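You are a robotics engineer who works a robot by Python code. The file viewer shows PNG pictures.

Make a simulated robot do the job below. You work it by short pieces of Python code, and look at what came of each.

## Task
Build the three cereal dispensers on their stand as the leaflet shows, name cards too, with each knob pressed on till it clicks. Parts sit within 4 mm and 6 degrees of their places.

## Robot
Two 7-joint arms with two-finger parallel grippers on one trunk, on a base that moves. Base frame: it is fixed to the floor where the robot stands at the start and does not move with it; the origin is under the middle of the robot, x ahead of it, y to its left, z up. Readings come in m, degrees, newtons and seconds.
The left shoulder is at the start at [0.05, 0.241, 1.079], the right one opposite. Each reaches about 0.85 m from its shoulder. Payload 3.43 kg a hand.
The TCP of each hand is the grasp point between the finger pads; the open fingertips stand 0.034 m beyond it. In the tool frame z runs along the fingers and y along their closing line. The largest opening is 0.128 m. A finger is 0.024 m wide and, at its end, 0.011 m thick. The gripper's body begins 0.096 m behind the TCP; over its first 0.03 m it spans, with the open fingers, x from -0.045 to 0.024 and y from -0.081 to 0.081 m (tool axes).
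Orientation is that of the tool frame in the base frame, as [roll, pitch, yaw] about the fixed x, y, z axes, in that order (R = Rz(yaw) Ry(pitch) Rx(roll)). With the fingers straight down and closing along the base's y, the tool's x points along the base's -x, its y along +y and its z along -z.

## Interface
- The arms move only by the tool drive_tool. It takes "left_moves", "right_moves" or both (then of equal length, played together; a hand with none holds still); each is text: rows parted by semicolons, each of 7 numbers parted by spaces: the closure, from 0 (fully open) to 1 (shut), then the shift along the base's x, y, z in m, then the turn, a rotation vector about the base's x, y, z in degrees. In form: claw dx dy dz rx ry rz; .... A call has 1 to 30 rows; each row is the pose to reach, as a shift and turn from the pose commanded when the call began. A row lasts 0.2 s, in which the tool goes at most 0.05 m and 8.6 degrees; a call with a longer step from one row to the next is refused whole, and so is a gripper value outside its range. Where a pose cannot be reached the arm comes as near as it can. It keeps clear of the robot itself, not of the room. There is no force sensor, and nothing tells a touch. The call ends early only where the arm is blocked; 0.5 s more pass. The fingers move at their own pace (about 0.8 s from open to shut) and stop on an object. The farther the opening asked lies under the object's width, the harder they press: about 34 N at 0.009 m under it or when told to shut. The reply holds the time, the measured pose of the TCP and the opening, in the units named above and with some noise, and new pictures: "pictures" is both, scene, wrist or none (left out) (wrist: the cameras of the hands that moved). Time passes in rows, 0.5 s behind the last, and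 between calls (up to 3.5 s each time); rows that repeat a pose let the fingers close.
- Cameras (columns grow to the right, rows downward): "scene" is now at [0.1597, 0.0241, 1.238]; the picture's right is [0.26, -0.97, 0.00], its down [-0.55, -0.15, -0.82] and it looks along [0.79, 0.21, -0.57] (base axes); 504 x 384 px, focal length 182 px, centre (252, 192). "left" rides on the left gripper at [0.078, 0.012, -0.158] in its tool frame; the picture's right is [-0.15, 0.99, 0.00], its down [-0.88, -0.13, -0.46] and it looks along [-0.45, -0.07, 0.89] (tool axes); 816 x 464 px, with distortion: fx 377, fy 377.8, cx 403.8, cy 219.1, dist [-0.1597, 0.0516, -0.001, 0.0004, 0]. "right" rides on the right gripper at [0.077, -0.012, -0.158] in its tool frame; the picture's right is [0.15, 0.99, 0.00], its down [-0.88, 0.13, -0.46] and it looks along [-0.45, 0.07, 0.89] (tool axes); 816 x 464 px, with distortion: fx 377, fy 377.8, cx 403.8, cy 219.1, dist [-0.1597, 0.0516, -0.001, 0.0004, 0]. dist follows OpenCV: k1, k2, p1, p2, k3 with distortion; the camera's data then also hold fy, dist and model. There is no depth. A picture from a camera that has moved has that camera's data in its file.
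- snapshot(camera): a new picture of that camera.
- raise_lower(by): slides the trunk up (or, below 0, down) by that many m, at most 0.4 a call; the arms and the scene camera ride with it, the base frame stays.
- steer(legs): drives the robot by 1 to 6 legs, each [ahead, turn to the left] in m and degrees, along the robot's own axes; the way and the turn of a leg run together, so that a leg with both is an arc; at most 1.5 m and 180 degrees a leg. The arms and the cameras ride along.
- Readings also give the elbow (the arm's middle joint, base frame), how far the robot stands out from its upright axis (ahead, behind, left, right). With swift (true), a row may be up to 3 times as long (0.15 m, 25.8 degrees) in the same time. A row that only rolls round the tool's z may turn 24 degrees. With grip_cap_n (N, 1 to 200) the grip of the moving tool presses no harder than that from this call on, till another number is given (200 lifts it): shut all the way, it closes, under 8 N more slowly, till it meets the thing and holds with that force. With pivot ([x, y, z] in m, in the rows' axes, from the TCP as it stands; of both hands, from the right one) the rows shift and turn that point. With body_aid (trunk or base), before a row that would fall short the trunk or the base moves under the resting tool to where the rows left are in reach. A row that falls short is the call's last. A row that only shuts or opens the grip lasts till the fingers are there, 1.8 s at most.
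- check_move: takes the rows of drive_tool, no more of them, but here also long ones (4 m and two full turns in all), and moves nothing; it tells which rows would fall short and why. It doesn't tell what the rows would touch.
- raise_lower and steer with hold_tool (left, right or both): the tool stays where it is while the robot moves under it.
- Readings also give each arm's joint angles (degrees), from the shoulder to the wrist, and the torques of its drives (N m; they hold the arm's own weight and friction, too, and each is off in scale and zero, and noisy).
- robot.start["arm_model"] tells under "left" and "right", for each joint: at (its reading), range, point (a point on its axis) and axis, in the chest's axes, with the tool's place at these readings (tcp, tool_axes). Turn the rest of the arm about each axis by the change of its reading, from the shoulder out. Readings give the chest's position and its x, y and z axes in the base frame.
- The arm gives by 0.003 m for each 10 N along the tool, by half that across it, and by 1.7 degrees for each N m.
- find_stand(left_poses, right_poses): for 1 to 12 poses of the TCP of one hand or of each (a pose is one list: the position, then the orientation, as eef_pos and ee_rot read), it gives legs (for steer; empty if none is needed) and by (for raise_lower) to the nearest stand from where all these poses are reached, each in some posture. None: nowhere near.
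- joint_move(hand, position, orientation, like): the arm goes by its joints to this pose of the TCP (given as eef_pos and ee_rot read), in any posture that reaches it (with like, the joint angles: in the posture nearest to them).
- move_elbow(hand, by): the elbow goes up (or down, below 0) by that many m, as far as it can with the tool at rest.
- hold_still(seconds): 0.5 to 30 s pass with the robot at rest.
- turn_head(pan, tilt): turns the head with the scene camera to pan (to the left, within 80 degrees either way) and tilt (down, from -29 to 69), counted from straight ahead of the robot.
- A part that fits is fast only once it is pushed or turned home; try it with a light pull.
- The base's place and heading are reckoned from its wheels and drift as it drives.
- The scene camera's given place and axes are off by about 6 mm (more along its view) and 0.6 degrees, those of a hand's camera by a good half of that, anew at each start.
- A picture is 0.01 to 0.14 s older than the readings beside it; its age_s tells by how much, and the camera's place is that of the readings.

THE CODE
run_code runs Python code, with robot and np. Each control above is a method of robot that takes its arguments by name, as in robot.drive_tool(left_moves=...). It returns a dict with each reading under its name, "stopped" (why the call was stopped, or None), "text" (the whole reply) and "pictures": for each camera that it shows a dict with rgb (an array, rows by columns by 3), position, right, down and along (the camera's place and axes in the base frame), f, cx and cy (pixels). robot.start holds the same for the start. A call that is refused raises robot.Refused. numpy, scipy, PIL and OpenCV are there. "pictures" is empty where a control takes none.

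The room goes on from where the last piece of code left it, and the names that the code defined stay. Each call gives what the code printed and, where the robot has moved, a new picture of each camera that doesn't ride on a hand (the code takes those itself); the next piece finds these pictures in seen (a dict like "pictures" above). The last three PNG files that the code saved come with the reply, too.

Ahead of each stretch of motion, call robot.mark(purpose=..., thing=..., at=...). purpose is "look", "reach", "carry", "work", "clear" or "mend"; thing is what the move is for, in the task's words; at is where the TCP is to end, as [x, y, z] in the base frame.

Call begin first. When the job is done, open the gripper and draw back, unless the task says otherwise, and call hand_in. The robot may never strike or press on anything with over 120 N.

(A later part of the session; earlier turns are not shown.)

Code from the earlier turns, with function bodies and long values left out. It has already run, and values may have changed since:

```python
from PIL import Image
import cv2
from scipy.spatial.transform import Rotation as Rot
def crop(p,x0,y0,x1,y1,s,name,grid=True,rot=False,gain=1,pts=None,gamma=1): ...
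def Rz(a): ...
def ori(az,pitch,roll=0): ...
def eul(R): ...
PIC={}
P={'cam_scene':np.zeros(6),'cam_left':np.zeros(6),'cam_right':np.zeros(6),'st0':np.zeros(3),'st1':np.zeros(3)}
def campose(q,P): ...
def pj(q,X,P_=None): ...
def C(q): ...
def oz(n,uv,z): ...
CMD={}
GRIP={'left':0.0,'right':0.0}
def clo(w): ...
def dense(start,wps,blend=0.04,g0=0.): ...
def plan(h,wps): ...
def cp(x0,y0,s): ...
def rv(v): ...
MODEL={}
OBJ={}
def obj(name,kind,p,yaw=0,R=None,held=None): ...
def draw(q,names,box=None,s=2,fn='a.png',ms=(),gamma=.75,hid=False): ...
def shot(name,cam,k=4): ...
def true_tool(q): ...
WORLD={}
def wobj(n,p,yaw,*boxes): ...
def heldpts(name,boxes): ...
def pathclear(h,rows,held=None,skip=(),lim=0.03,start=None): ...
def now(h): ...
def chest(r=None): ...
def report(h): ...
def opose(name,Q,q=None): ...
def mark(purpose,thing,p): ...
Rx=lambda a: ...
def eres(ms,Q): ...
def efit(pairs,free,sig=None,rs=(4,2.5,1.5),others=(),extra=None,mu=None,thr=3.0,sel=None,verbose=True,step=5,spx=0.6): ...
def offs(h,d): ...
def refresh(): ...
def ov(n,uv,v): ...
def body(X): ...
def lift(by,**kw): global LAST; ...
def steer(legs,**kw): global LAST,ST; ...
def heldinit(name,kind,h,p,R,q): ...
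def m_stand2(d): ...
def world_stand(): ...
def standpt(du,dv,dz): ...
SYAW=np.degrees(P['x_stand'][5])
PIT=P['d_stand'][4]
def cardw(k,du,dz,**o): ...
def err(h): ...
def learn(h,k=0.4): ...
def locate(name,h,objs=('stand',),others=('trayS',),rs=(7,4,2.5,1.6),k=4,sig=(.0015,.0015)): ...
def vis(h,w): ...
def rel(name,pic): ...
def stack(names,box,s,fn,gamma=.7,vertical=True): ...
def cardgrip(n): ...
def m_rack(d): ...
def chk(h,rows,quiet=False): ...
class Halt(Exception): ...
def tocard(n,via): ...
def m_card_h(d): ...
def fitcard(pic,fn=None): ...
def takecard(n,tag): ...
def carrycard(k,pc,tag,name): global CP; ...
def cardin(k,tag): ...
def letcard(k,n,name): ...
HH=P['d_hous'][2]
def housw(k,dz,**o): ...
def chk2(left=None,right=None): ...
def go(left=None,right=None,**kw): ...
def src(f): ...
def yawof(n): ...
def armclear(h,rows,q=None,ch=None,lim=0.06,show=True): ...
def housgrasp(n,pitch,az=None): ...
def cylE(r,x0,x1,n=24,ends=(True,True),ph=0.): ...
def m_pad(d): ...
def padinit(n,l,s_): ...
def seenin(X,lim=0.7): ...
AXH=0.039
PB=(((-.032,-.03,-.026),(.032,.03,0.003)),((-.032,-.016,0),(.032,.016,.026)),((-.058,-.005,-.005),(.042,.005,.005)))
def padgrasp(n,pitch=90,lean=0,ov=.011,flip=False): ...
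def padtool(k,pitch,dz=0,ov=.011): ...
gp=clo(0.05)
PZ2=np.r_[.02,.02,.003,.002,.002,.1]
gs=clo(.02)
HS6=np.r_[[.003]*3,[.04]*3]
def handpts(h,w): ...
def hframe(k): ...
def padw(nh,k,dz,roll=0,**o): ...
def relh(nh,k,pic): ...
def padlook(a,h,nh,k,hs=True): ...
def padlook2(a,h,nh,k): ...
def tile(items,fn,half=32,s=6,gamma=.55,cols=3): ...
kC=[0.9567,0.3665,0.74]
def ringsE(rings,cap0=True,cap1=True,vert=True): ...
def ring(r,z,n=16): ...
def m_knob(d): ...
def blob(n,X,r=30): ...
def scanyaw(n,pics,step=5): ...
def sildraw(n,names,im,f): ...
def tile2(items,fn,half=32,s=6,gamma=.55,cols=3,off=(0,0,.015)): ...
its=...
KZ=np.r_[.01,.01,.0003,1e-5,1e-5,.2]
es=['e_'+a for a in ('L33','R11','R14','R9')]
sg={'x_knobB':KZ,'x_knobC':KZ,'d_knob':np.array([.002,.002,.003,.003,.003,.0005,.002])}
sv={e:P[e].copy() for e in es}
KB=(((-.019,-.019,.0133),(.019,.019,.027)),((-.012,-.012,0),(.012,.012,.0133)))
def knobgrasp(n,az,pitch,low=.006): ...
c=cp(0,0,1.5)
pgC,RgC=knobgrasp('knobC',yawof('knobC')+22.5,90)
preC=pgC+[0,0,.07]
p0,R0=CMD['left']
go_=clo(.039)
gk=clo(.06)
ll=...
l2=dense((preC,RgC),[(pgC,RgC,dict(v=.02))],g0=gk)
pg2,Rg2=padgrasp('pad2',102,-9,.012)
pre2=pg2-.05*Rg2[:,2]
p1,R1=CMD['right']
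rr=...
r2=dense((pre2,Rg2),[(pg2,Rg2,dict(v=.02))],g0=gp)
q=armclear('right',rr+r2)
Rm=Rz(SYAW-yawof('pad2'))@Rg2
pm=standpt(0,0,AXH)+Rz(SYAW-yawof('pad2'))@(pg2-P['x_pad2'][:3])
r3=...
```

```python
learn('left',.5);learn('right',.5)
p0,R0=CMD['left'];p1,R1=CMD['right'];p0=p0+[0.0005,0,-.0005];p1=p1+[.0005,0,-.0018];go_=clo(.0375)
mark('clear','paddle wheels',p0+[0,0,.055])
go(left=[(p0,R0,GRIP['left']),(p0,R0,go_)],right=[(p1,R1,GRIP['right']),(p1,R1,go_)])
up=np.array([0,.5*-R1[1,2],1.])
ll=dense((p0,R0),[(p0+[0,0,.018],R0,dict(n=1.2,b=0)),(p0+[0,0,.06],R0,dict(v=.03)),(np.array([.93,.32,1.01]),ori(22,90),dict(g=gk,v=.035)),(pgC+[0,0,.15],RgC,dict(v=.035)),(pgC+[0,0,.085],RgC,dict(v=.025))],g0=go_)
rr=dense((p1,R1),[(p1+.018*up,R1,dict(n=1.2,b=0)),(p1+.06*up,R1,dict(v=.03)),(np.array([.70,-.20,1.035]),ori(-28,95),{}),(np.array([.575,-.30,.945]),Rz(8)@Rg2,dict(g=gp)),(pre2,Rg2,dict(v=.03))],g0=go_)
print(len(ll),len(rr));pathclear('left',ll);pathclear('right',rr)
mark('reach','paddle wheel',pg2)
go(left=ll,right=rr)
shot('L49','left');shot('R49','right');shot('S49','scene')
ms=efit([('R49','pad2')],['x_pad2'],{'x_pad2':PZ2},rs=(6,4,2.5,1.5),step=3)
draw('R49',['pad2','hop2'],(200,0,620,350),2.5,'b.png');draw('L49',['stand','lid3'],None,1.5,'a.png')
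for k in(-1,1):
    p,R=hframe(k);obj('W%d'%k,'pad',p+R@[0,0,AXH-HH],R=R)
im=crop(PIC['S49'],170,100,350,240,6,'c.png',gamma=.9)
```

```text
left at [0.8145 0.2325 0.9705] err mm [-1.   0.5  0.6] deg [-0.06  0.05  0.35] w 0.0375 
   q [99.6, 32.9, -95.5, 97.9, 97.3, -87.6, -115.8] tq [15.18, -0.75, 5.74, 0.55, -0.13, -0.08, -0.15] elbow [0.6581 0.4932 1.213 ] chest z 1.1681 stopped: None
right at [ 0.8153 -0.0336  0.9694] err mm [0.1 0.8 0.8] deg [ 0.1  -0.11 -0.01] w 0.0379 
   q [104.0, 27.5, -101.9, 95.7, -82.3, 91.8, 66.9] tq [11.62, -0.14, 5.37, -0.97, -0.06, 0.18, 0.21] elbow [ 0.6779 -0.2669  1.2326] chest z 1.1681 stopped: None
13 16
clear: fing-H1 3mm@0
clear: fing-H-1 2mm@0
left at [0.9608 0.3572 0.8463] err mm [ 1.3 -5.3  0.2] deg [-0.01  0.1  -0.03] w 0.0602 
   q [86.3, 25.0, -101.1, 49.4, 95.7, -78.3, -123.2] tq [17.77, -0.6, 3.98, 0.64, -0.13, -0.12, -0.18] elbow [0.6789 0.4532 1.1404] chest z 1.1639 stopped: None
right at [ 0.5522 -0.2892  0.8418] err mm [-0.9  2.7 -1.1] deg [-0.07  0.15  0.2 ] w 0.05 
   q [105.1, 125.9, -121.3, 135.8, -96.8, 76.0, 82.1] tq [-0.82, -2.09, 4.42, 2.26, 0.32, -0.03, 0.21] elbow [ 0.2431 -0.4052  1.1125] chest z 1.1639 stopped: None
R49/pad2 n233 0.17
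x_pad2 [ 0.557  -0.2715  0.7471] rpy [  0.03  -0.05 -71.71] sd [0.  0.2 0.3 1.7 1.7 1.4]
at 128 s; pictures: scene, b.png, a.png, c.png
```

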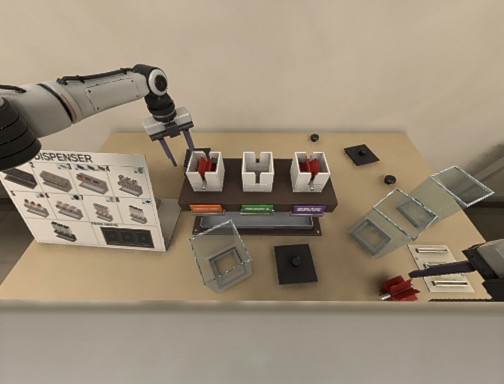

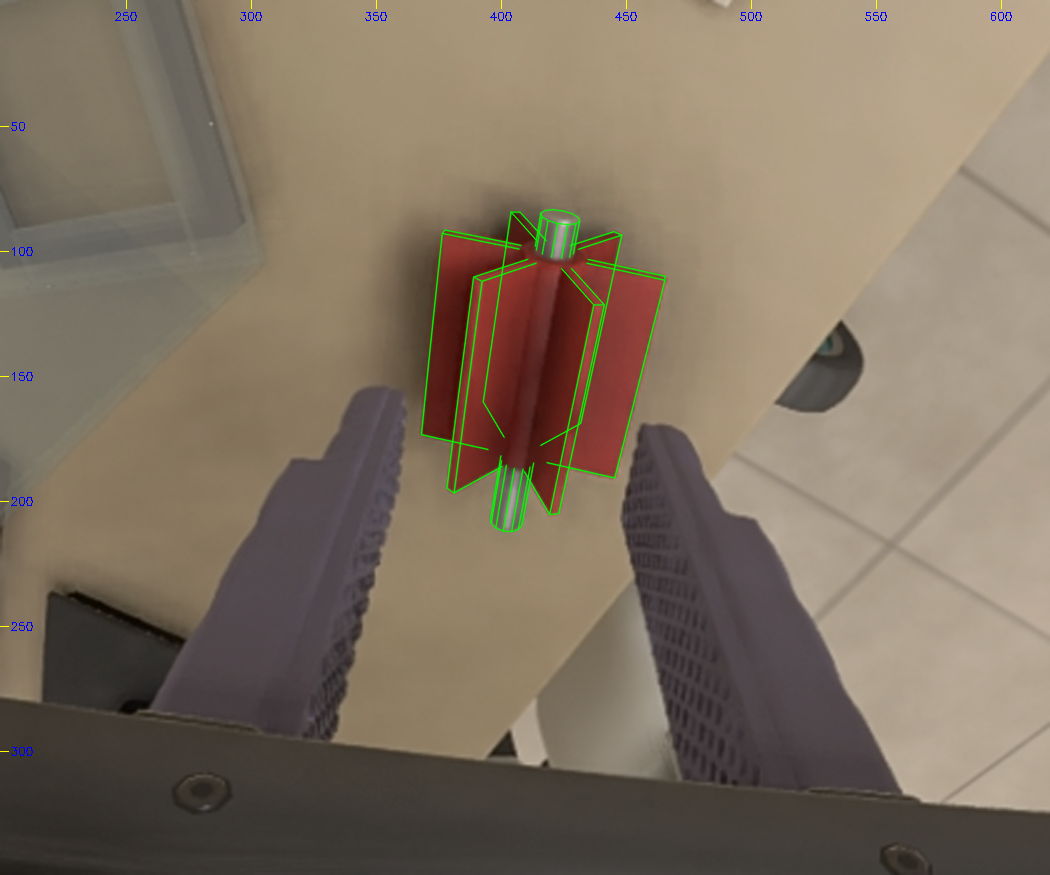

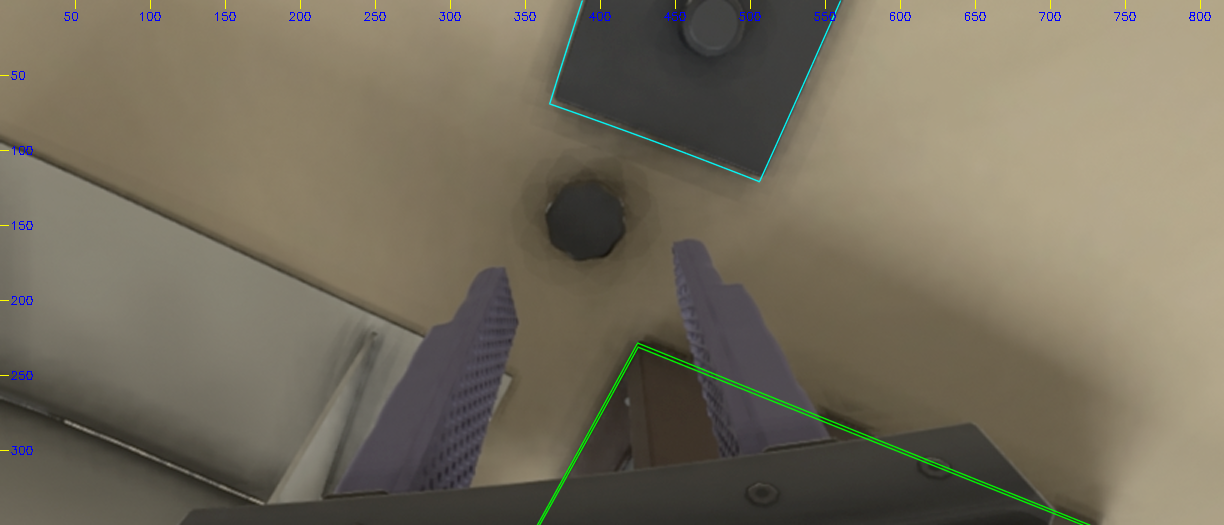

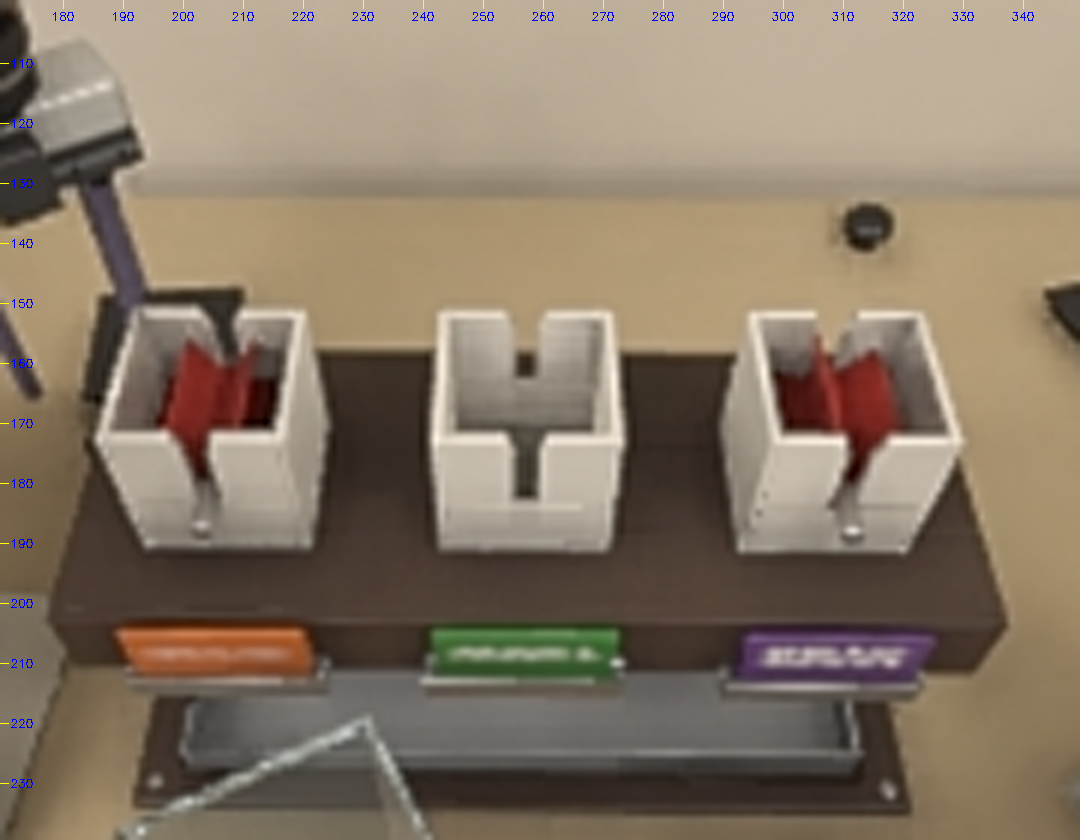

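```python
mark('reach','knob',pgC)
pre_=now('left')
LAST=robot.move_elbow(hand='left',by=0.075);print(LAST['text'][:300]);report('left')
shot('L50','left');shot('S50','scene')
KZ2=np.r_[.01,.01,.002,1e-5,1e-5,.2]
P['x_knobC'][:3]=oz('L50',blob('L50',kC,45),0.742)-[0,0,.0205]
ms=efit([('L50','knobC')],['x_knobC'],{'x_knobC':KZ2},rs=(3,2.5,2,1.5),step=2,thr=5)
x=P['x_lid3'].copy();ms=efit([('L50','lid3')],['x_lid3'],{'x_lid3':np.r_[.01,.01,.003,1e-5,1e-5,.1]},rs=(4,2.5,1.5));P['x_lid3']=x
tile2([('L50','knobC')],'a.png',half=40,s=9,cols=1)
pgC,RgC=knobgrasp('knobC',yawof('knobC')+22.5,90,low=.007)
l2=plan('left',[(pgC,RgC,dict(v=.02))]);armclear('left',l2)
```

```text
clock: 129.2
left_eef_pos: [0.8678, 0.5411, 0.847]
left_ee_rot: [-180.0, 0.0, 44.6]
left_grip_width: 0.0602
left_joint angles: [100.6, 16.7, -142.0, 49.4, 133.6, -63.3, -130.4]
left_joint torques: [17.69, -0.66, 2.79, -2.51, -0.12, -0.2, -0.21]
left_elbow: [0.5912, 0.5481, 1.2048]
right_eef_pos: [0.
left at [0.9607 0.3571 0.8464] err mm [ 1.2 -5.4  0.2] deg [ 0.01  0.06 -0.03] w 0.0602 
   q [100.6, 16.7, -142.0, 49.4, 133.6, -63.3, -130.4] tq [17.69, -0.66, 2.79, -2.51, -0.12, -0.2, -0.21] elbow [0.6893 0.418  1.2048] chest z 1.1664 stopped: None
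L50/knobC n78 0.17
x_knobC [0.9612 0.3624 0.7215] rpy [ 0.    0.   11.59] sd [ 0.3  0.1  0.9  0.   0.  16.1]
L50/lid3 n61 0.07
x_lid3 [1.0645 0.3503 0.7336] rpy [0.   0.   4.98] sd [0.1 0.1 0.4 0.  0.  2.5]
arm left ikerr 0.0 end q [  88.   13. -141.   37.  134.  -60. -134.] elbow [0.699 0.404 1.139] | leaflet 24mm@4
at 129 s; pictures: scene, a.png
```

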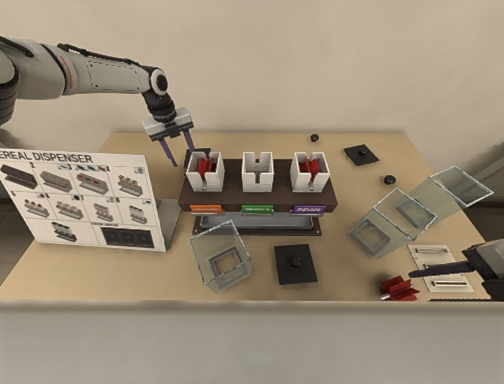

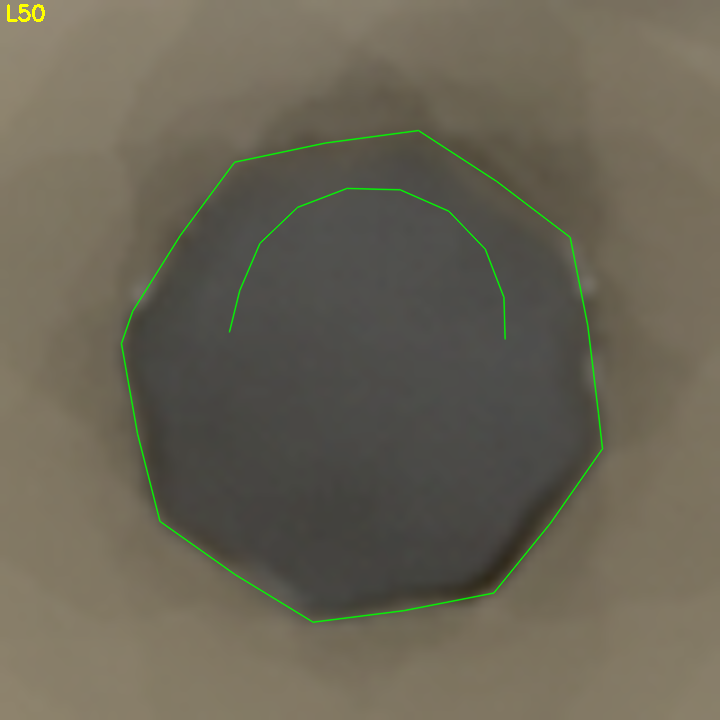

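```python
wobj('pad2',P['x_pad2'][:3],yawof('pad2'),*PB);wobj('knobC',P['x_knobC'][:3],yawof('knobC')+22.5,*KB)
learn('left',.55);learn('right',.5)
pgC,RgC=knobgrasp('knobC',yawof('knobC')+22.5,90,low=.0085)
pg2,Rg2=padgrasp('pad2',102,-9,.0125)
ll=plan('left',[(pgC+[0,0,.025],RgC,dict(n=2.5)),(pgC,RgC,dict(n=2.5,g=clo(.054)))])
rr=plan('right',[(pg2-.022*Rg2[:,2],Rg2,dict(n=2)),(pg2,Rg2,dict(n=3,g=clo(.046)))])
pathclear('left',ll);pathclear('right',rr)
go(left=ll,right=rr)
shot('L51','left');shot('R51','right');shot('S51','scene')
ms=efit([('R51','pad2')],['x_pad2'],{'x_pad2':PZ2},rs=(4,2.5,1.5),step=3)
tp,tR=true_tool(PIC['R51']);print('top-blade midpoint in tool',np.round(1000*tR.T@(P['x_pad2'][:3]+[0,0,.0253]-tp),1))
ms=efit([('L51','knobC')],['x_knobC'],{'x_knobC':KZ2},rs=(5,3,2,1.5),step=2,thr=5)
tp,tR=true_tool(PIC['L51']);print('knob foot in tool',np.round(1000*tR.T@(P['x_knobC'][:3]-tp),1))
tile2([('L51','knobC')],'a.png',half=70,s=6,cols=1);crop(PIC['S51'],0,50,260,230,4,'b.png',gamma=.9)
```

```text
clear: fing-knobC 8mm@4, fing-table 8mm@4, fing-lid3 17mm@4
clear: fing-pad2 3mm@4, body-hop2 24mm@4
left at [0.963  0.366  0.7645] err mm [1.8 3.6 0.5] deg [ 0.07 -0.03  0.01] w 0.0541 
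   q [84.0, 16.3, -126.9, 36.5, 119.4, -63.3, -131.3] tq [19.14, -0.23, 2.14, -1.35, -0.13, -0.03, -0.11] elbow [0.6889 0.4119 1.1287] chest z 1.1684 stopped: None
right at [ 0.5574 -0.2781  0.7943] err mm [ 2.1 -1.3  1.2] deg [0.04 0.3  0.04] w 0.046 
   q [102.6, 119.4, -133.0, 132.3, -104.1, 63.0, 86.1] tq [-0.55, -1.2, 4.16, 2.93, 0.33, -0.06, 0.17] elbow [ 0.2712 -0.4223  1.1247] chest z 1.1684 stopped: None
R51/pad2 n251 0.16
x_pad2 [ 0.558  -0.2726  0.7471] rpy [ -0.04   0.01 -71.75] sd [0.  0.1 0.2 1.6 1.6 1.2]
top-blade midpoint in tool [-0.2  1.  22.6]
L51/knobC n93 0.31
x_knobC [0.9623 0.365  0.7234] rpy [0.   0.   8.25] sd [ 0.3  0.1  0.5  0.   0.  12.4]
knob foot in tool [-1.2  0.4 41.1]
at 131 s; pictures: scene, a.png, b.png
```

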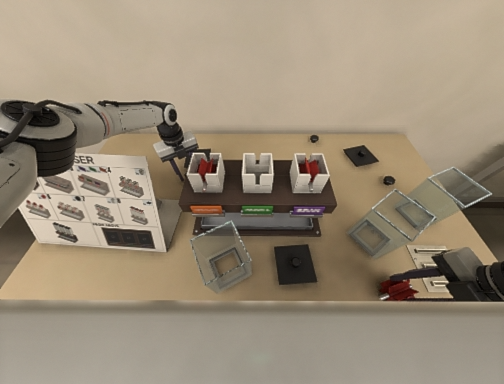

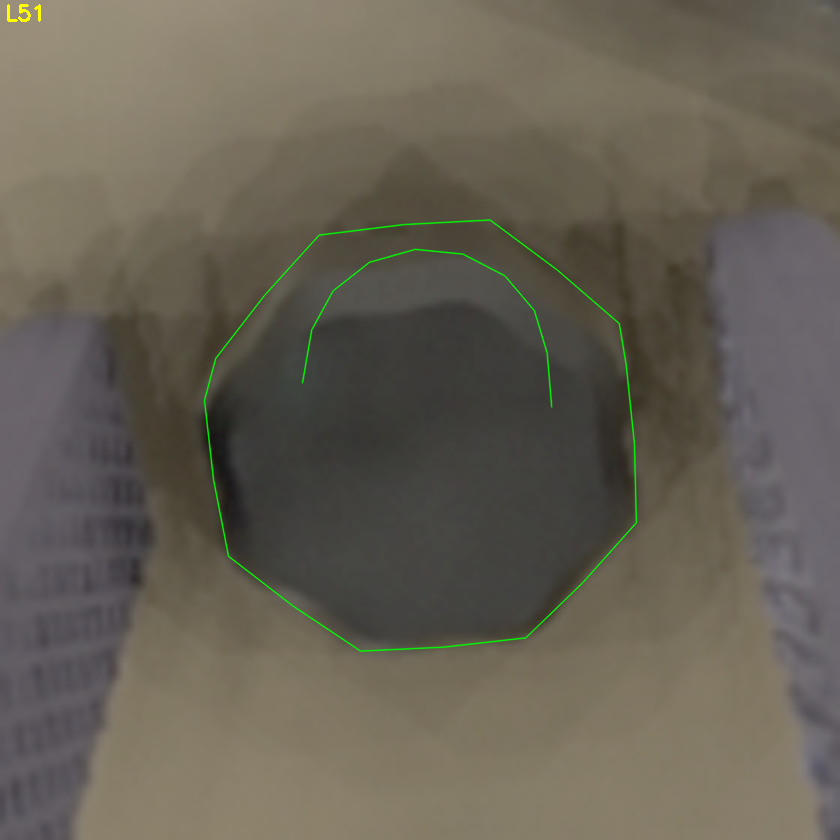

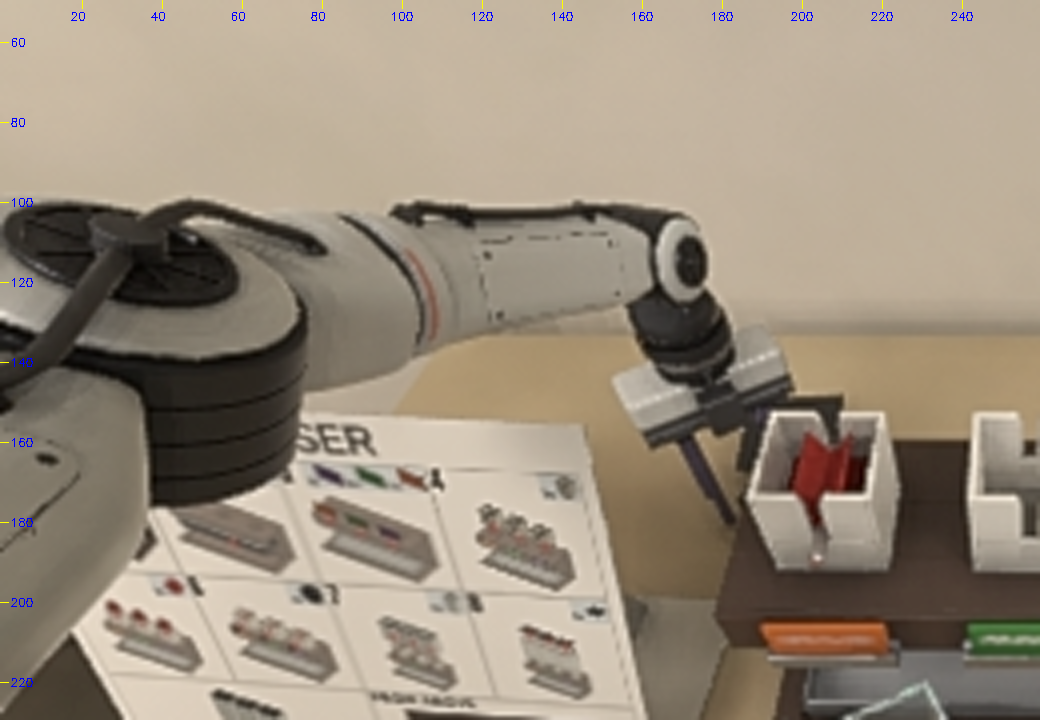

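```python
go(left=[(*CMD['left'],clo(.02))],right=[(*CMD['right'],gs)])
q=shot('R52','right');heldinit('padR','pad','right',P['x_pad2'][:3],rv(P['x_pad2'][3:]),q)
ms=efit([('R52','padR')],['x_padR'],{'x_padR':HS6},rs=(5,3,2,1.5),step=3)
p,R=opose('padR',P,q);print(p,eul(R))
q=shot('L52','left');heldinit('knobL','knob','left',np.r_[P['x_knobC'][:2],.7222],rv(P['x_knobC'][3:]),q)
tile2([('L52','knobL')],'a.png',half=70,s=6,cols=1)
draw('R52',['padR'],(280,50,520,300),4,'b.png')
```

```text
left at [0.963  0.3661 0.7646] err mm [1.8 3.7 0.6] deg [ 0.1  -0.03  0.01] w 0.0383 
   q [84.0, 16.2, -126.9, 36.5, 119.5, -63.3, -131.3] tq [18.41, -0.1, 2.38, -1.21, -0.08, -0.07, -0.14] elbow [0.6889 0.4119 1.1287] chest z 1.1684 stopped: None
right at [ 0.5573 -0.2781  0.7944] err mm [ 2.  -1.2  1.2] deg [0.05 0.27 0.04] w 0.0312 
   q [102.6, 119.4, -133.1, 132.3, -104.1, 63.0, 86.0] tq [-0.09, -1.54, 3.99, 2.7, 0.27, -0.1, 0.17] elbow [ 0.2712 -0.4223  1.1247] chest z 1.1684 stopped: None
R52/padR n191 0.17
x_padR [0.005  0.0039 0.0471] rpy [170.38  12.05   0.03] sd [0.1 0.1 0.3 2.4 1.8 4.6]
[ 0.5589 -0.2723  0.7472] [ -0.8661   0.0888 -71.7025]
at 132 s; pictures: scene, a.png, b.png
```

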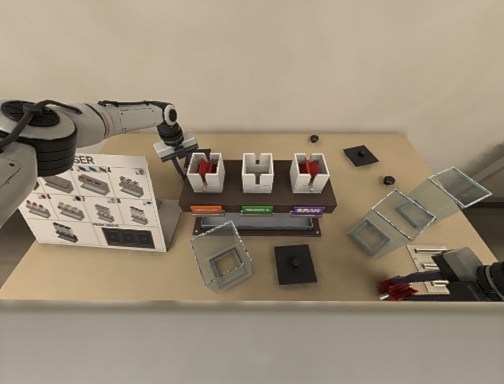

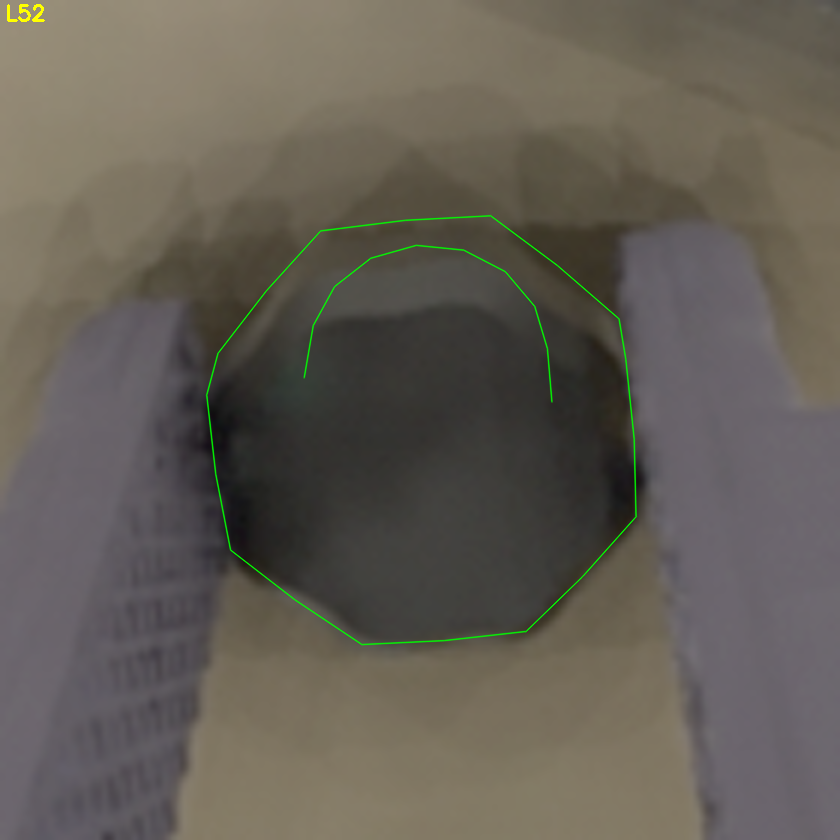

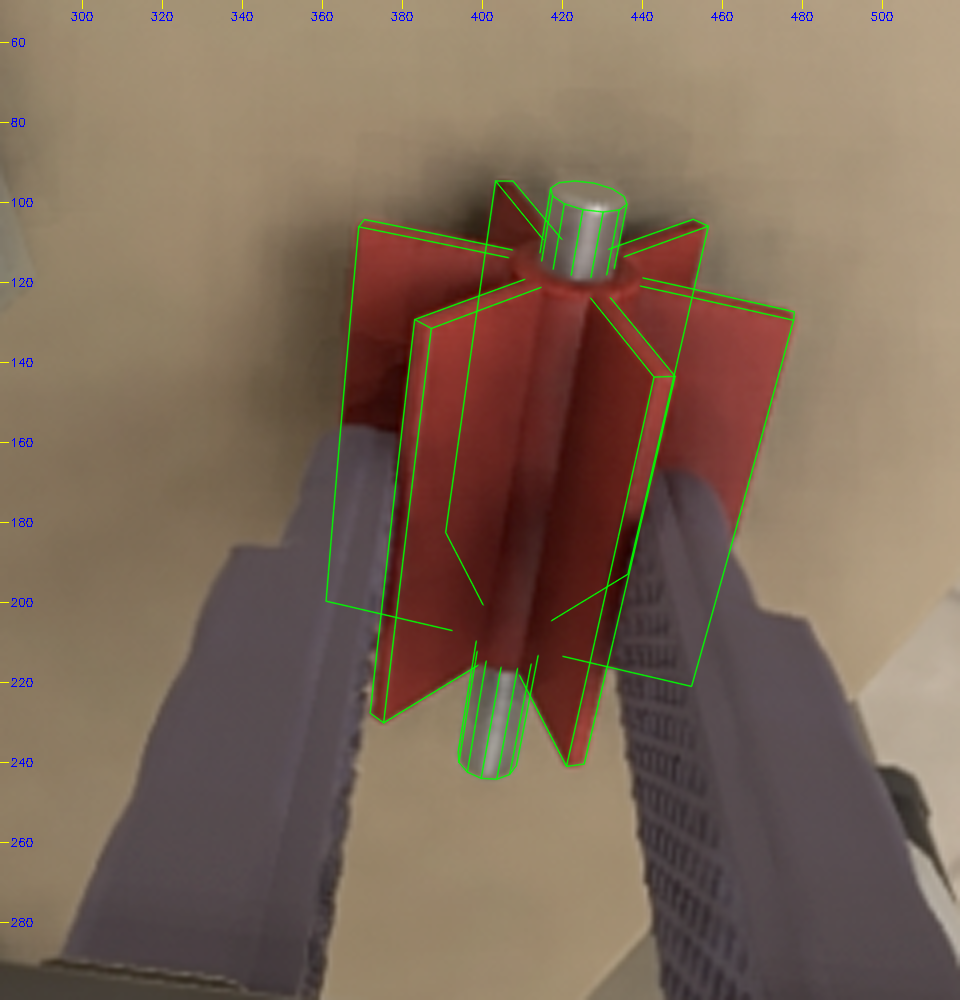

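```python
print(chest()[0],eul(chest()[1]))
def pressR(al,roll=0): return Rz(SYAW)@Rx(roll)@ori(0,al)
def presspose(k,al,gap,roll=0):
    "TCP for a knob whose stem end is gap before the shaft's tip"
    R=pressR(al,roll);hd=standpt(-.058-gap-.0185,k*PIT,AXH);return hd-.025*R[:,2],R
def shifted(du,dv=0,dyaw=0,dz=0):
    c,A=chest();return c+[du,dv,dz],Rz(dyaw)@A
p0,R0=CMD['left']
pw,Rw=np.array([.90,.35,1.10]),ori(5,55)
ll=dense((p0,R0),[(p0+[0,0,.06],R0,dict(v=.03)),(p0+[-.005,0,.19],R0,{}),(pw,Rw,{})],g0=GRIP['left'])
pathclear('left',ll,skip=('knobC',));qw=armclear('left',ll);print(len(ll))
for back,dy,dz in((.18,0,0),(.18,0,-.08),(.15,-8,0),(.22,0,0),(.15,0,-.08)):
    ch=shifted(-back,0,dy,dz);c0=chest()[0];D=Rz(dy);s=(ch[0]+D@(pw-c0),D@Rw)
    pe,Re=presspose(-1,0,.015)
    r=dense(s,[(np.array([.70,.10,1.02]),ori(-5,22),{}),(pe+[-.005,.01,.02],Re,{}),(pe,Re,{}),(pe+[.035,0,0],Re,{})])
    print(back,dy,dz);armclear('left',r[:-1],qw,ch);armclear('left',r,qw,ch)
pathclear('left',r,start=s)
```

```text
[0.348  0.1002 1.1684] [0.     0.     0.4968]
clear: fing-table 23mm@0, fing-lid3 27mm@0
arm left ikerr 0.0 end q [ 139.   45. -129.  108.   90.  -61. -116.] elbow [0.556 0.55  1.335] | leaflet 44mm@0
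11
0.18 0 0
arm left ikerr 0.0 end q [  78.  -23. -128.   73.    4.  -99.  -55.] elbow [0.487 0.209 1.098] | 
arm left ikerr 0.0 end q [  76.  -23. -128.   66.    3.  -92.  -55.] elbow [0.486 0.209 1.091] | 
0.18 0 -0.08
arm left ikerr 0.0 end q [  95.  -23. -125.   85.   17. -100.  -54.] elbow [0.496 0.208 1.1  ] | 
arm left ikerr 0.0 end q [  93.  -23. -126.   77.   16.  -94.  -54.] elbow [0.496 0.208 1.092] | 
0.15 -8 0
arm left ikerr 0.0 end q [  87.  -23. -136.   85.   20. -108.  -42.] elbow [0.538 0.164 1.138] | 
arm left ikerr 0.0 end q [  86.  -22. -138.   79.   19. -102.  -43.] elbow [0.54  0.168 1.134] | 
0.22 0 0
arm left ikerr 0.0 end q [  78.  -23. -129.   66.    4.  -91.  -55.] elbow [0.448 0.209 1.099] | 
arm left ikerr 0.0 end q [  75.  -23. -127.   56.    0.  -83.  -57.] elbow [0.443 0.208 1.083] | 
0.15 0 -0.08
arm left ikerr 0.0 end q [  92.  -23. -122.   88.   14. -106.  -55.] elbow [0.526 0.208 1.088] | 
arm left ikerr 0.0 end q [  92.  -22. -124.   82.   13. -100.  -56.] elbow [0.528 0.211 1.085] | 
clear: fing-H0 23mm@11, fing-stand 27mm@11, fing-H-1 28mm@11
at 132 s; pictures: none, as the robot has not moved
```

```python
def arc(d,t,ch=None):
    c,A=ch or chest();th=np.radians(eul(A)[2]);a=np.radians(t);L=d*np.sinc(a/2/np.pi)
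    return c+[L*np.cos(th+a/2),L*np.sin(th+a/2),0],Rz(t)@A
def ride(s,ch1,ch0=None):
    c0,A0=ch0 or chest();D=ch1[1]@A0.T;return ch1[0]+D@(s[0]-c0),D@s[1]
PR=heldpts('padR',PB)
wr=padw('padR',0,.072,v=.016)
p1,R1=CMD['right'];rr=plan('right',[(p1-.06*R1[:,2],R1,dict(v=.025)),(np.array([.60,-.29,1.0]),Rz(10)@R1,{}),(np.array([.76,-.06,1.08]),Rz(-20)@wr[1],{}),(wr[0]+[0,-.004,.02],wr[1],dict(v=.035)),wr])
print(len(rr));pathclear('right',rr,(PR,.0311),skip=('pad2',));qr=armclear('right',rr)
pgB,RgB=knobgrasp('knobB',yawof('knobB')+67.5,118);preB=pgB-.03*RgB[:,2]+[0,0,.04]
rb=dense(wr[:2],[(np.array([.90,-.12,1.04]),ori(45,105),{}),(np.array([.935,-.36,.93]),RgB,{}),(preB,RgB,{}),(pgB,RgB,{})],g0=gk)
print('B',len(rb));pathclear('right',rb,start=wr[:2]);qb=armclear('right',rb,qr);print(chk2(right=rr+rb))
pwR,RwR=np.array([.88,-.30,1.02]),ori(45,85)
rc=dense((pgB,RgB),[(pgB+[0,0,.07],RgB,{}),(np.array([.93,-.37,.93]),ori(85,110),{}),(pwR,RwR,{})],g0=gk);qc=armclear('right',rc,qb)
for d,t in((-.2,-20),(-.18,-25),(-.2,-15)):
    ch=arc(d,t);s=ride((pw,Rw),ch)
    pe,Re=presspose(-1,0,.015)
    r=dense(s,[(np.array([.69,.06,1.01]),ori(-8,20),{}),(pe+[-.005,.01,.02],Re,{}),(pe,Re,{}),(pe+[.035,0,0],Re,{})])
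    print(d,t,np.round(ch[0],3),np.round(s[0],3));armclear('left',r[:-1],qw,ch);armclear('left',r,qw,ch)
    s=ride((pwR,RwR),ch);pe,Re=presspose(0,28,.015)
    r=dense(s,[(np.array([.66,-.1,1.01]),ori(10,45),{}),(pe+[-.005,-.01,.02],Re,{}),(pe,Re,{}),(pe+[.035,0,0],Re,{})])
    armclear('right',r[:-1],qc,ch);armclear('right',r,qc,ch)
pathclear('right',r,start=s)
```

```text
19
clear: held-H0 9mm@18, held-table 10mm@0, held-hop2 22mm@5
arm right ikerr 0.0 end q [103.  14. -92.  72. -63.  93.  59.] elbow [ 0.699 -0.192  1.237] | 
B 18
clear: fing-knobB 3mm@17, fing-table 6mm@17, body-hop3 14mm@17
arm right ikerr 0.0 end q [  79.   38. -115.   49. -106.   63.  -78.] elbow [ 0.65  -0.316  1.113] | 
True
arm right ikerr 0.0 end q [ 107.   58. -100.   76.  -80.   92.  -26.] elbow [ 0.577 -0.391  1.218] | 
-0.2 -20 [0.152 0.133 1.168] [0.756 0.179 1.1  ]
arm left ikerr 0.0 end q [  89.  -15. -139.   82.   26. -106.  -39.] elbow [0.526 0.156 1.148] | 
arm left ikerr 0.0 end q [  88.  -14. -140.   76.   24. -100.  -41.] elbow [0.529 0.161 1.143] | 
arm right ikerr 0.0 end q [  81.   -1. -104.   95. -164.   74.   96.] elbow [ 0.415 -0.189  1.118] | 
arm right ikerr 0.0 end q [  81.   -4. -103.   85. -163.   68.   94.] elbow [ 0.418 -0.175  1.115] | 
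-0.18 -25 [0.173 0.137 1.168] [0.779 0.13  1.1  ]
arm left ikerr 0.0 end q [  90.  -13. -140.   88.   30. -112.  -35.] elbow [0.556 0.136 1.155] | 
arm left ikerr 0.0 end q [  90.  -12. -141.   83.   29. -106.  -36.] elbow [0.561 0.142 1.152] | 
arm right ikerr 0.0 end q [  82.   -5. -105.   96. -164.   74.   96.] elbow [ 0.414 -0.188  1.12 ] | 
arm right ikerr 0.0 end q [  81.   -7. -105.   87. -163.   67.   94.] elbow [ 0.417 -0.174  1.118] | 
-0.2 -15 [0.15  0.125 1.168] [0.748 0.223 1.1  ]
arm left ikerr 0.0 end q [  88.  -19. -138.   79.   23. -103.  -41.] elbow [0.511 0.165 1.144] | 
arm left ikerr 0.0 end q [  87.  -18. -140.   72.   22.  -96.  -42.] elbow [0.513 0.169 1.137] | 
arm right ikerr 0.0 end q [  82.    3. -104.   98. -164.   78.   98.] elbow [ 0.436 -0.194  1.12 ] | 
arm right ikerr 0.0 end q [  81.    0. -104.   89. -163.   71.   96.] elbow [ 0.439 -0.182  1.118] | 
clear: fing-H-1 22mm@13, fing-H1 22mm@13, fing-stand 24mm@13, fing-H0 26mm@13
at 132 s; pictures: scene
```

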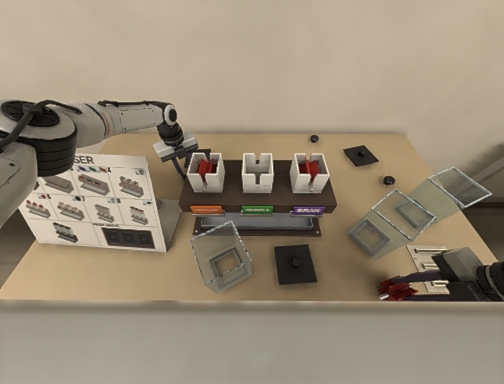

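```python
p0,R0=CMD['left'];pw,Rw=np.array([.905,.35,1.09]),ori(5,55)
ll=dense((p0,R0),[(p0+[0,0,.06],R0,dict(v=.025)),(p0+[-.005,0,.19],R0,dict(v=.035)),(pw,Rw,dict(v=.025,w=5))],g0=GRIP['left'])
print(len(ll),len(rr))
mark('carry','paddle wheel',padw('padR',0,0)[0])
go(left=ll,right=rr)
del WORLD['pad2'],WORLD['knobC']
def padlook(a,h,nh,k,refs):
    ms=locate(a,h,objs=refs,others=('trayS',nh,'H0','H1','H-1'),rs=(5,3,2,1.5))
    ms=efit([(a,nh)],['x_'+nh],{'x_'+nh:np.r_[[.002]*3,[.02]*3]},rs=(3,2,1.5),step=3)
    print(h,'REL',*relh(nh,k,a))
padlook('R53','right','padR',0,('stand','H0','H1','H-1'))
draw('R53',['padR','H0','H-1','H1'],(100,0,720,300),2,'a.png')
shot('L53','left');crop(PIC['L53'],200,0,620,350,2.5,'b.png',gamma=.7)
```

```text
16 19
left at [0.9032 0.3516 1.0905] err mm [-1.8  1.6  0.5] deg [0.09 0.36 0.33] w 0.0383 
   q [132.4, 47.0, -121.7, 107.4, 85.7, -66.1, -115.8] tq [12.4, -3.12, 5.57, -1.63, -0.64, 0.21, -0.17] elbow [0.5667 0.5575 1.3098] chest z 1.1651 stopped: None
right at [0.8181 0.0918 1.0393] err mm [-1.4 -0.5 -0.7] deg [ 0.16  0.22 -0.12] w 0.0304 
   q [101.8, 14.0, -89.2, 72.0, -64.9, 94.8, 59.8] tq [13.16, 0.69, 5.45, -0.72, 0.45, 0.0, 0.22] elbow [ 0.6968 -0.1982  1.2281] chest z 1.1651 stopped: None
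R53/stand n75 0.25 | R53/H0 n104 0.18 | R53/H1 n184 0.17 | R53/H-1 n192 0.10
vis offset mm [-0.2 -1.3  0.7] [ 0.01 -0.19  0.08]
R53/padR n169 0.32
x_padR [0.0066 0.0037 0.043 ] rpy [170.77  14.04   1.08] sd [0.1 0.1 0.3 3.2 2.4 6.3]
right REL [ 0.9 -2.1 75.8] [ 0.34 -1.76 -1.38]
at 136 s; pictures: scene, a.png, b.png
```

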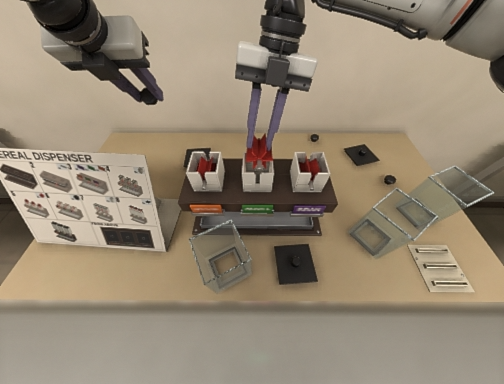

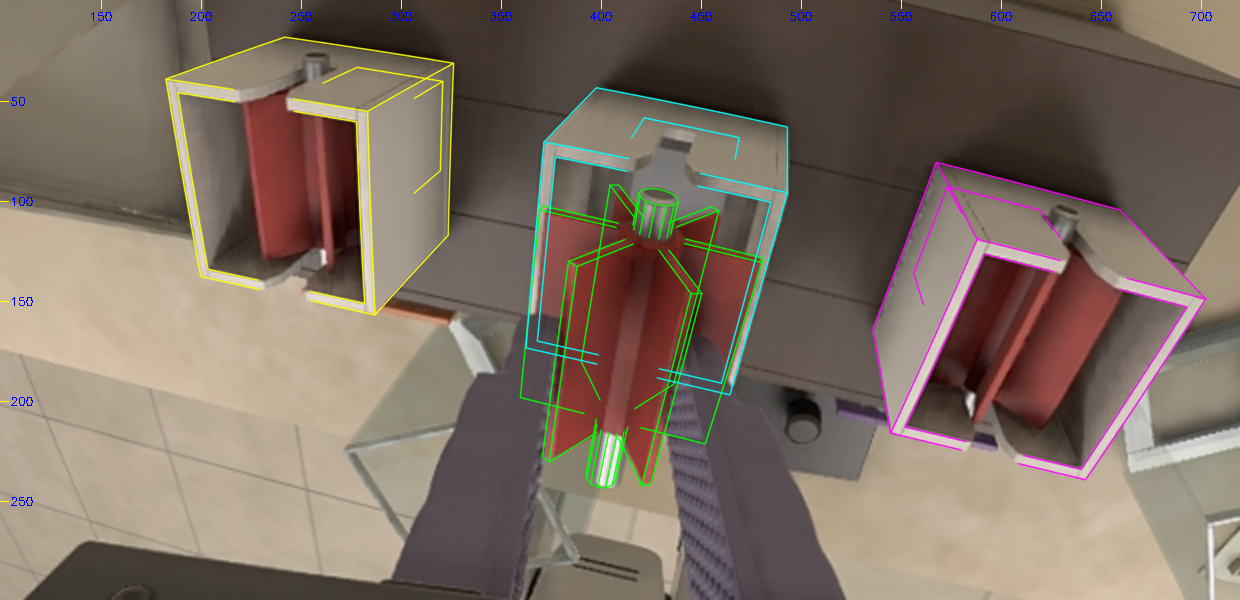

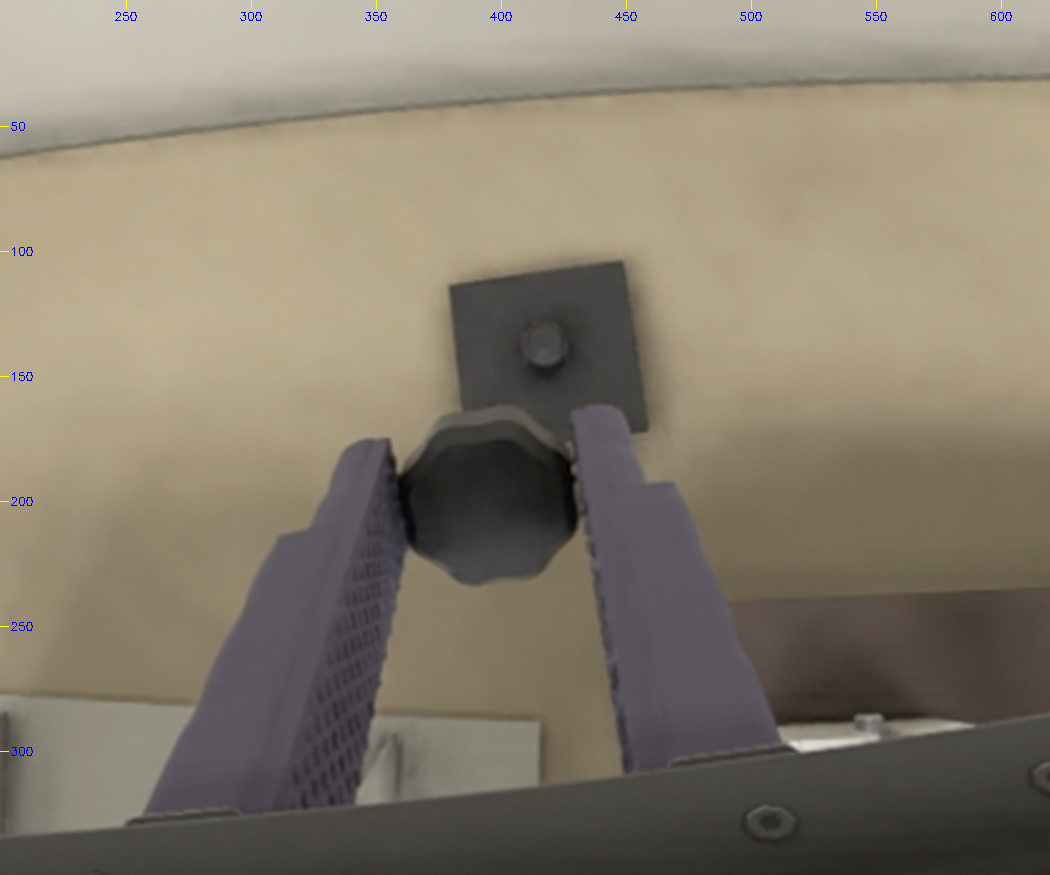

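```python
x0=P['x_padR'].copy();best=[]
for ro in(-12,-6,0,6,12):
    R=rv(x0[3:]);c=x0[:3]+R@[0,0,.0253];R2=R@Rx(ro);P['x_padR']=np.r_[c-R2@[0,0,.0253]+[0,0,.003],Rot.from_matrix(R2).as_rotvec()]
    ms=efit([('R53','padR')],['x_padR'],{'x_padR':np.r_[[.004]*3,[.1]*3]},rs=(4,3,2,1.5),step=3,verbose=False)
    e=eres(ms,P)[0];best.append((np.mean(np.abs(e)),len(e),P['x_padR'].copy()));print(ro,round(best[-1][0],2),len(e),P['x_padR'][:3],eul(rv(P['x_padR'][3:])))
P['x_padR']=min(best,key=lambda b:b[0])[2]
print(*relh('padR',0,'R53'))
draw('R53',['padR'],(320,60,520,270),5,'a.png');stack(['R52','R53'],(320,60,520,270),3,'b.png',vertical=False)
```

```text
-12 0.49 122 [0.0072 0.0089 0.0411] [157.6734  13.9248  -0.0265]
-6 0.55 164 [0.0071 0.0058 0.0422] [164.8647  14.3035  -0.1361]
0 0.42 169 [0.0066 0.0036 0.0422] [170.6209  13.7827   1.2915]
6 0.43 143 [0.005  0.0034 0.0486] [171.9723  12.0915   0.3506]
12 0.5 116 [ 0.0053 -0.0019  0.0483] [-176.1632   13.4383    1.3436]
[ 1.1 -2.1 76.5] [ 0.14 -1.47 -1.54]
at 136 s; pictures: a.png, t.png, b.png
```

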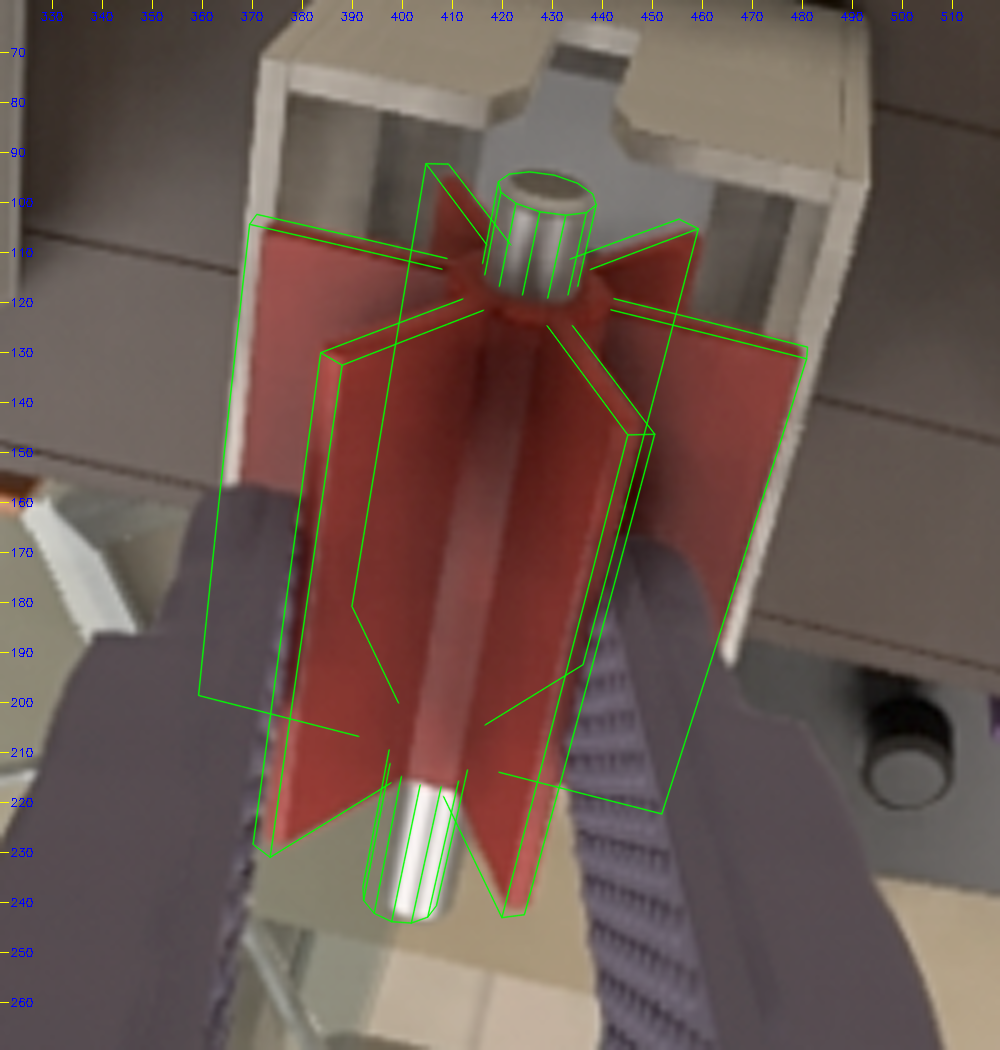

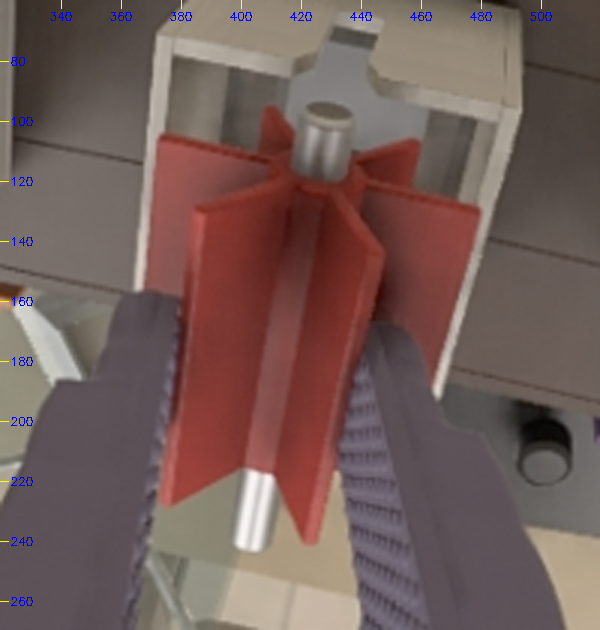

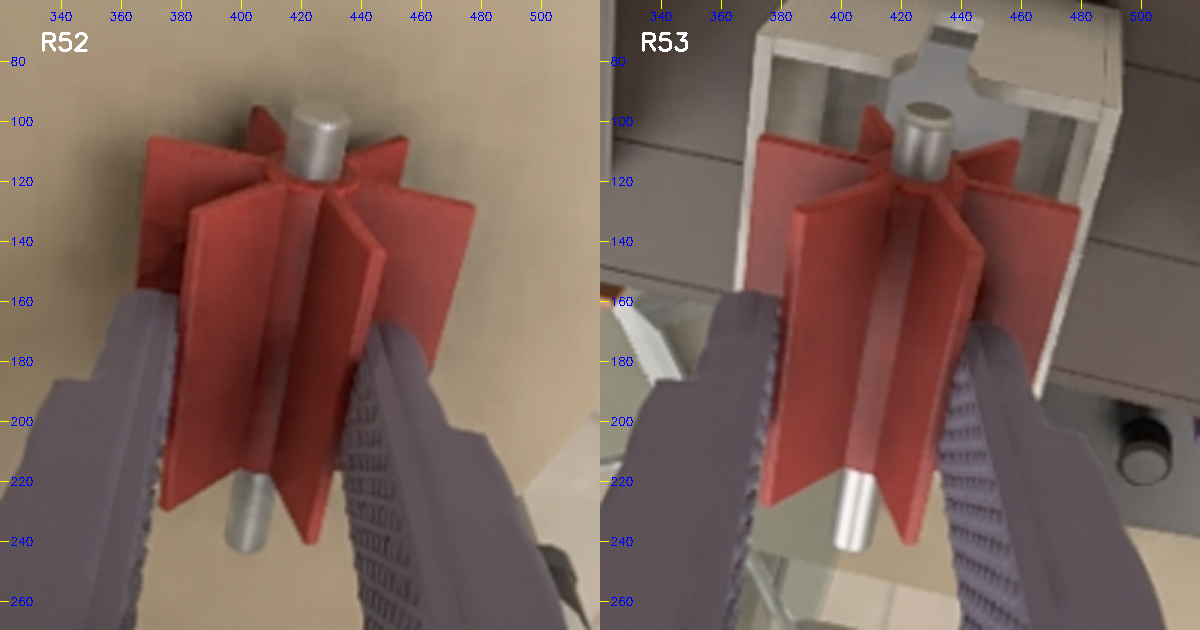

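```python
R=Rot.from_euler('xyz',[170.38,12.05,0.03],degrees=True).as_matrix();c=np.array([.005,.0039,.0471])+R@[0,0,.0253];R2=R@Rx(-2.5)
P['x_padR']=np.r_[c-R2@[0,0,.0253],Rot.from_matrix(R2).as_rotvec()]
ms=efit([('R53','padR')],['x_padR'],{'x_padR':np.r_[[.001]*3,[.03]*3]},rs=(1.5,1.3,1.2),step=3)
print(*relh('padR',0,'R53'))
draw('R53',['padR'],(320,60,520,270),5,'a.png')
assert np.median(np.abs(eres(ms,P)[0]))<.22
learn('right',.6)
go(right=plan('right',[vis('right',padw('padR',0,.067,roll=2,n=1,b=0)),vis('right',padw('padR',0,.061,roll=2,n=1))]))
ms=locate('R54','right',objs=('stand','H0','H1','H-1'),others=('trayS','padR','H0','H1','H-1'),rs=(4,2.5,1.5))
ms=efit([('R54','padR')],['x_padR'],{'x_padR':np.r_[[.0005]*3,[.02]*3]},rs=(1.5,1.2),step=3)
print(*relh('padR',0,'R54'))
```

```text
R53/padR n182 0.20
x_padR [0.005  0.0051 0.0475] rpy [167.84  12.11   0.12] sd [0.1 0.1 0.3 2.5 2.  5. ]
[-1.6 -2.8 71.5] [-2.39 -0.02 -0.13]
right at [0.822  0.0905 1.0291] err mm [ 2.3 -0.5  0.7] deg [-0.23 -0.17 -0.12] w 0.0304 
   q [99.5, 17.0, -88.2, 74.4, -65.0, 91.2, 58.3] tq [12.82, 0.11, 5.36, -0.69, 0.44, -0.07, 0.2] elbow [ 0.6988 -0.2102  1.2141] chest z 1.1651 stopped: None
R54/stand n88 0.18 | R54/H0 n115 0.18 | R54/H1 n182 0.19 | R54/H-1 n198 0.15
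vis offset mm [-2.  -0.3  0.8] [ 0.07 -0.16  0.11]
R54/padR n190 0.15
x_padR [0.0051 0.0051 0.0473] rpy [167.92  12.1    0.16] sd [0.1 0.1 0.3 2.7 2.2 5.2]
[ 0.7  0.4 61.9] [ 1.91 -0.12 -0.14]
at 137 s; pictures: scene, a.png
```

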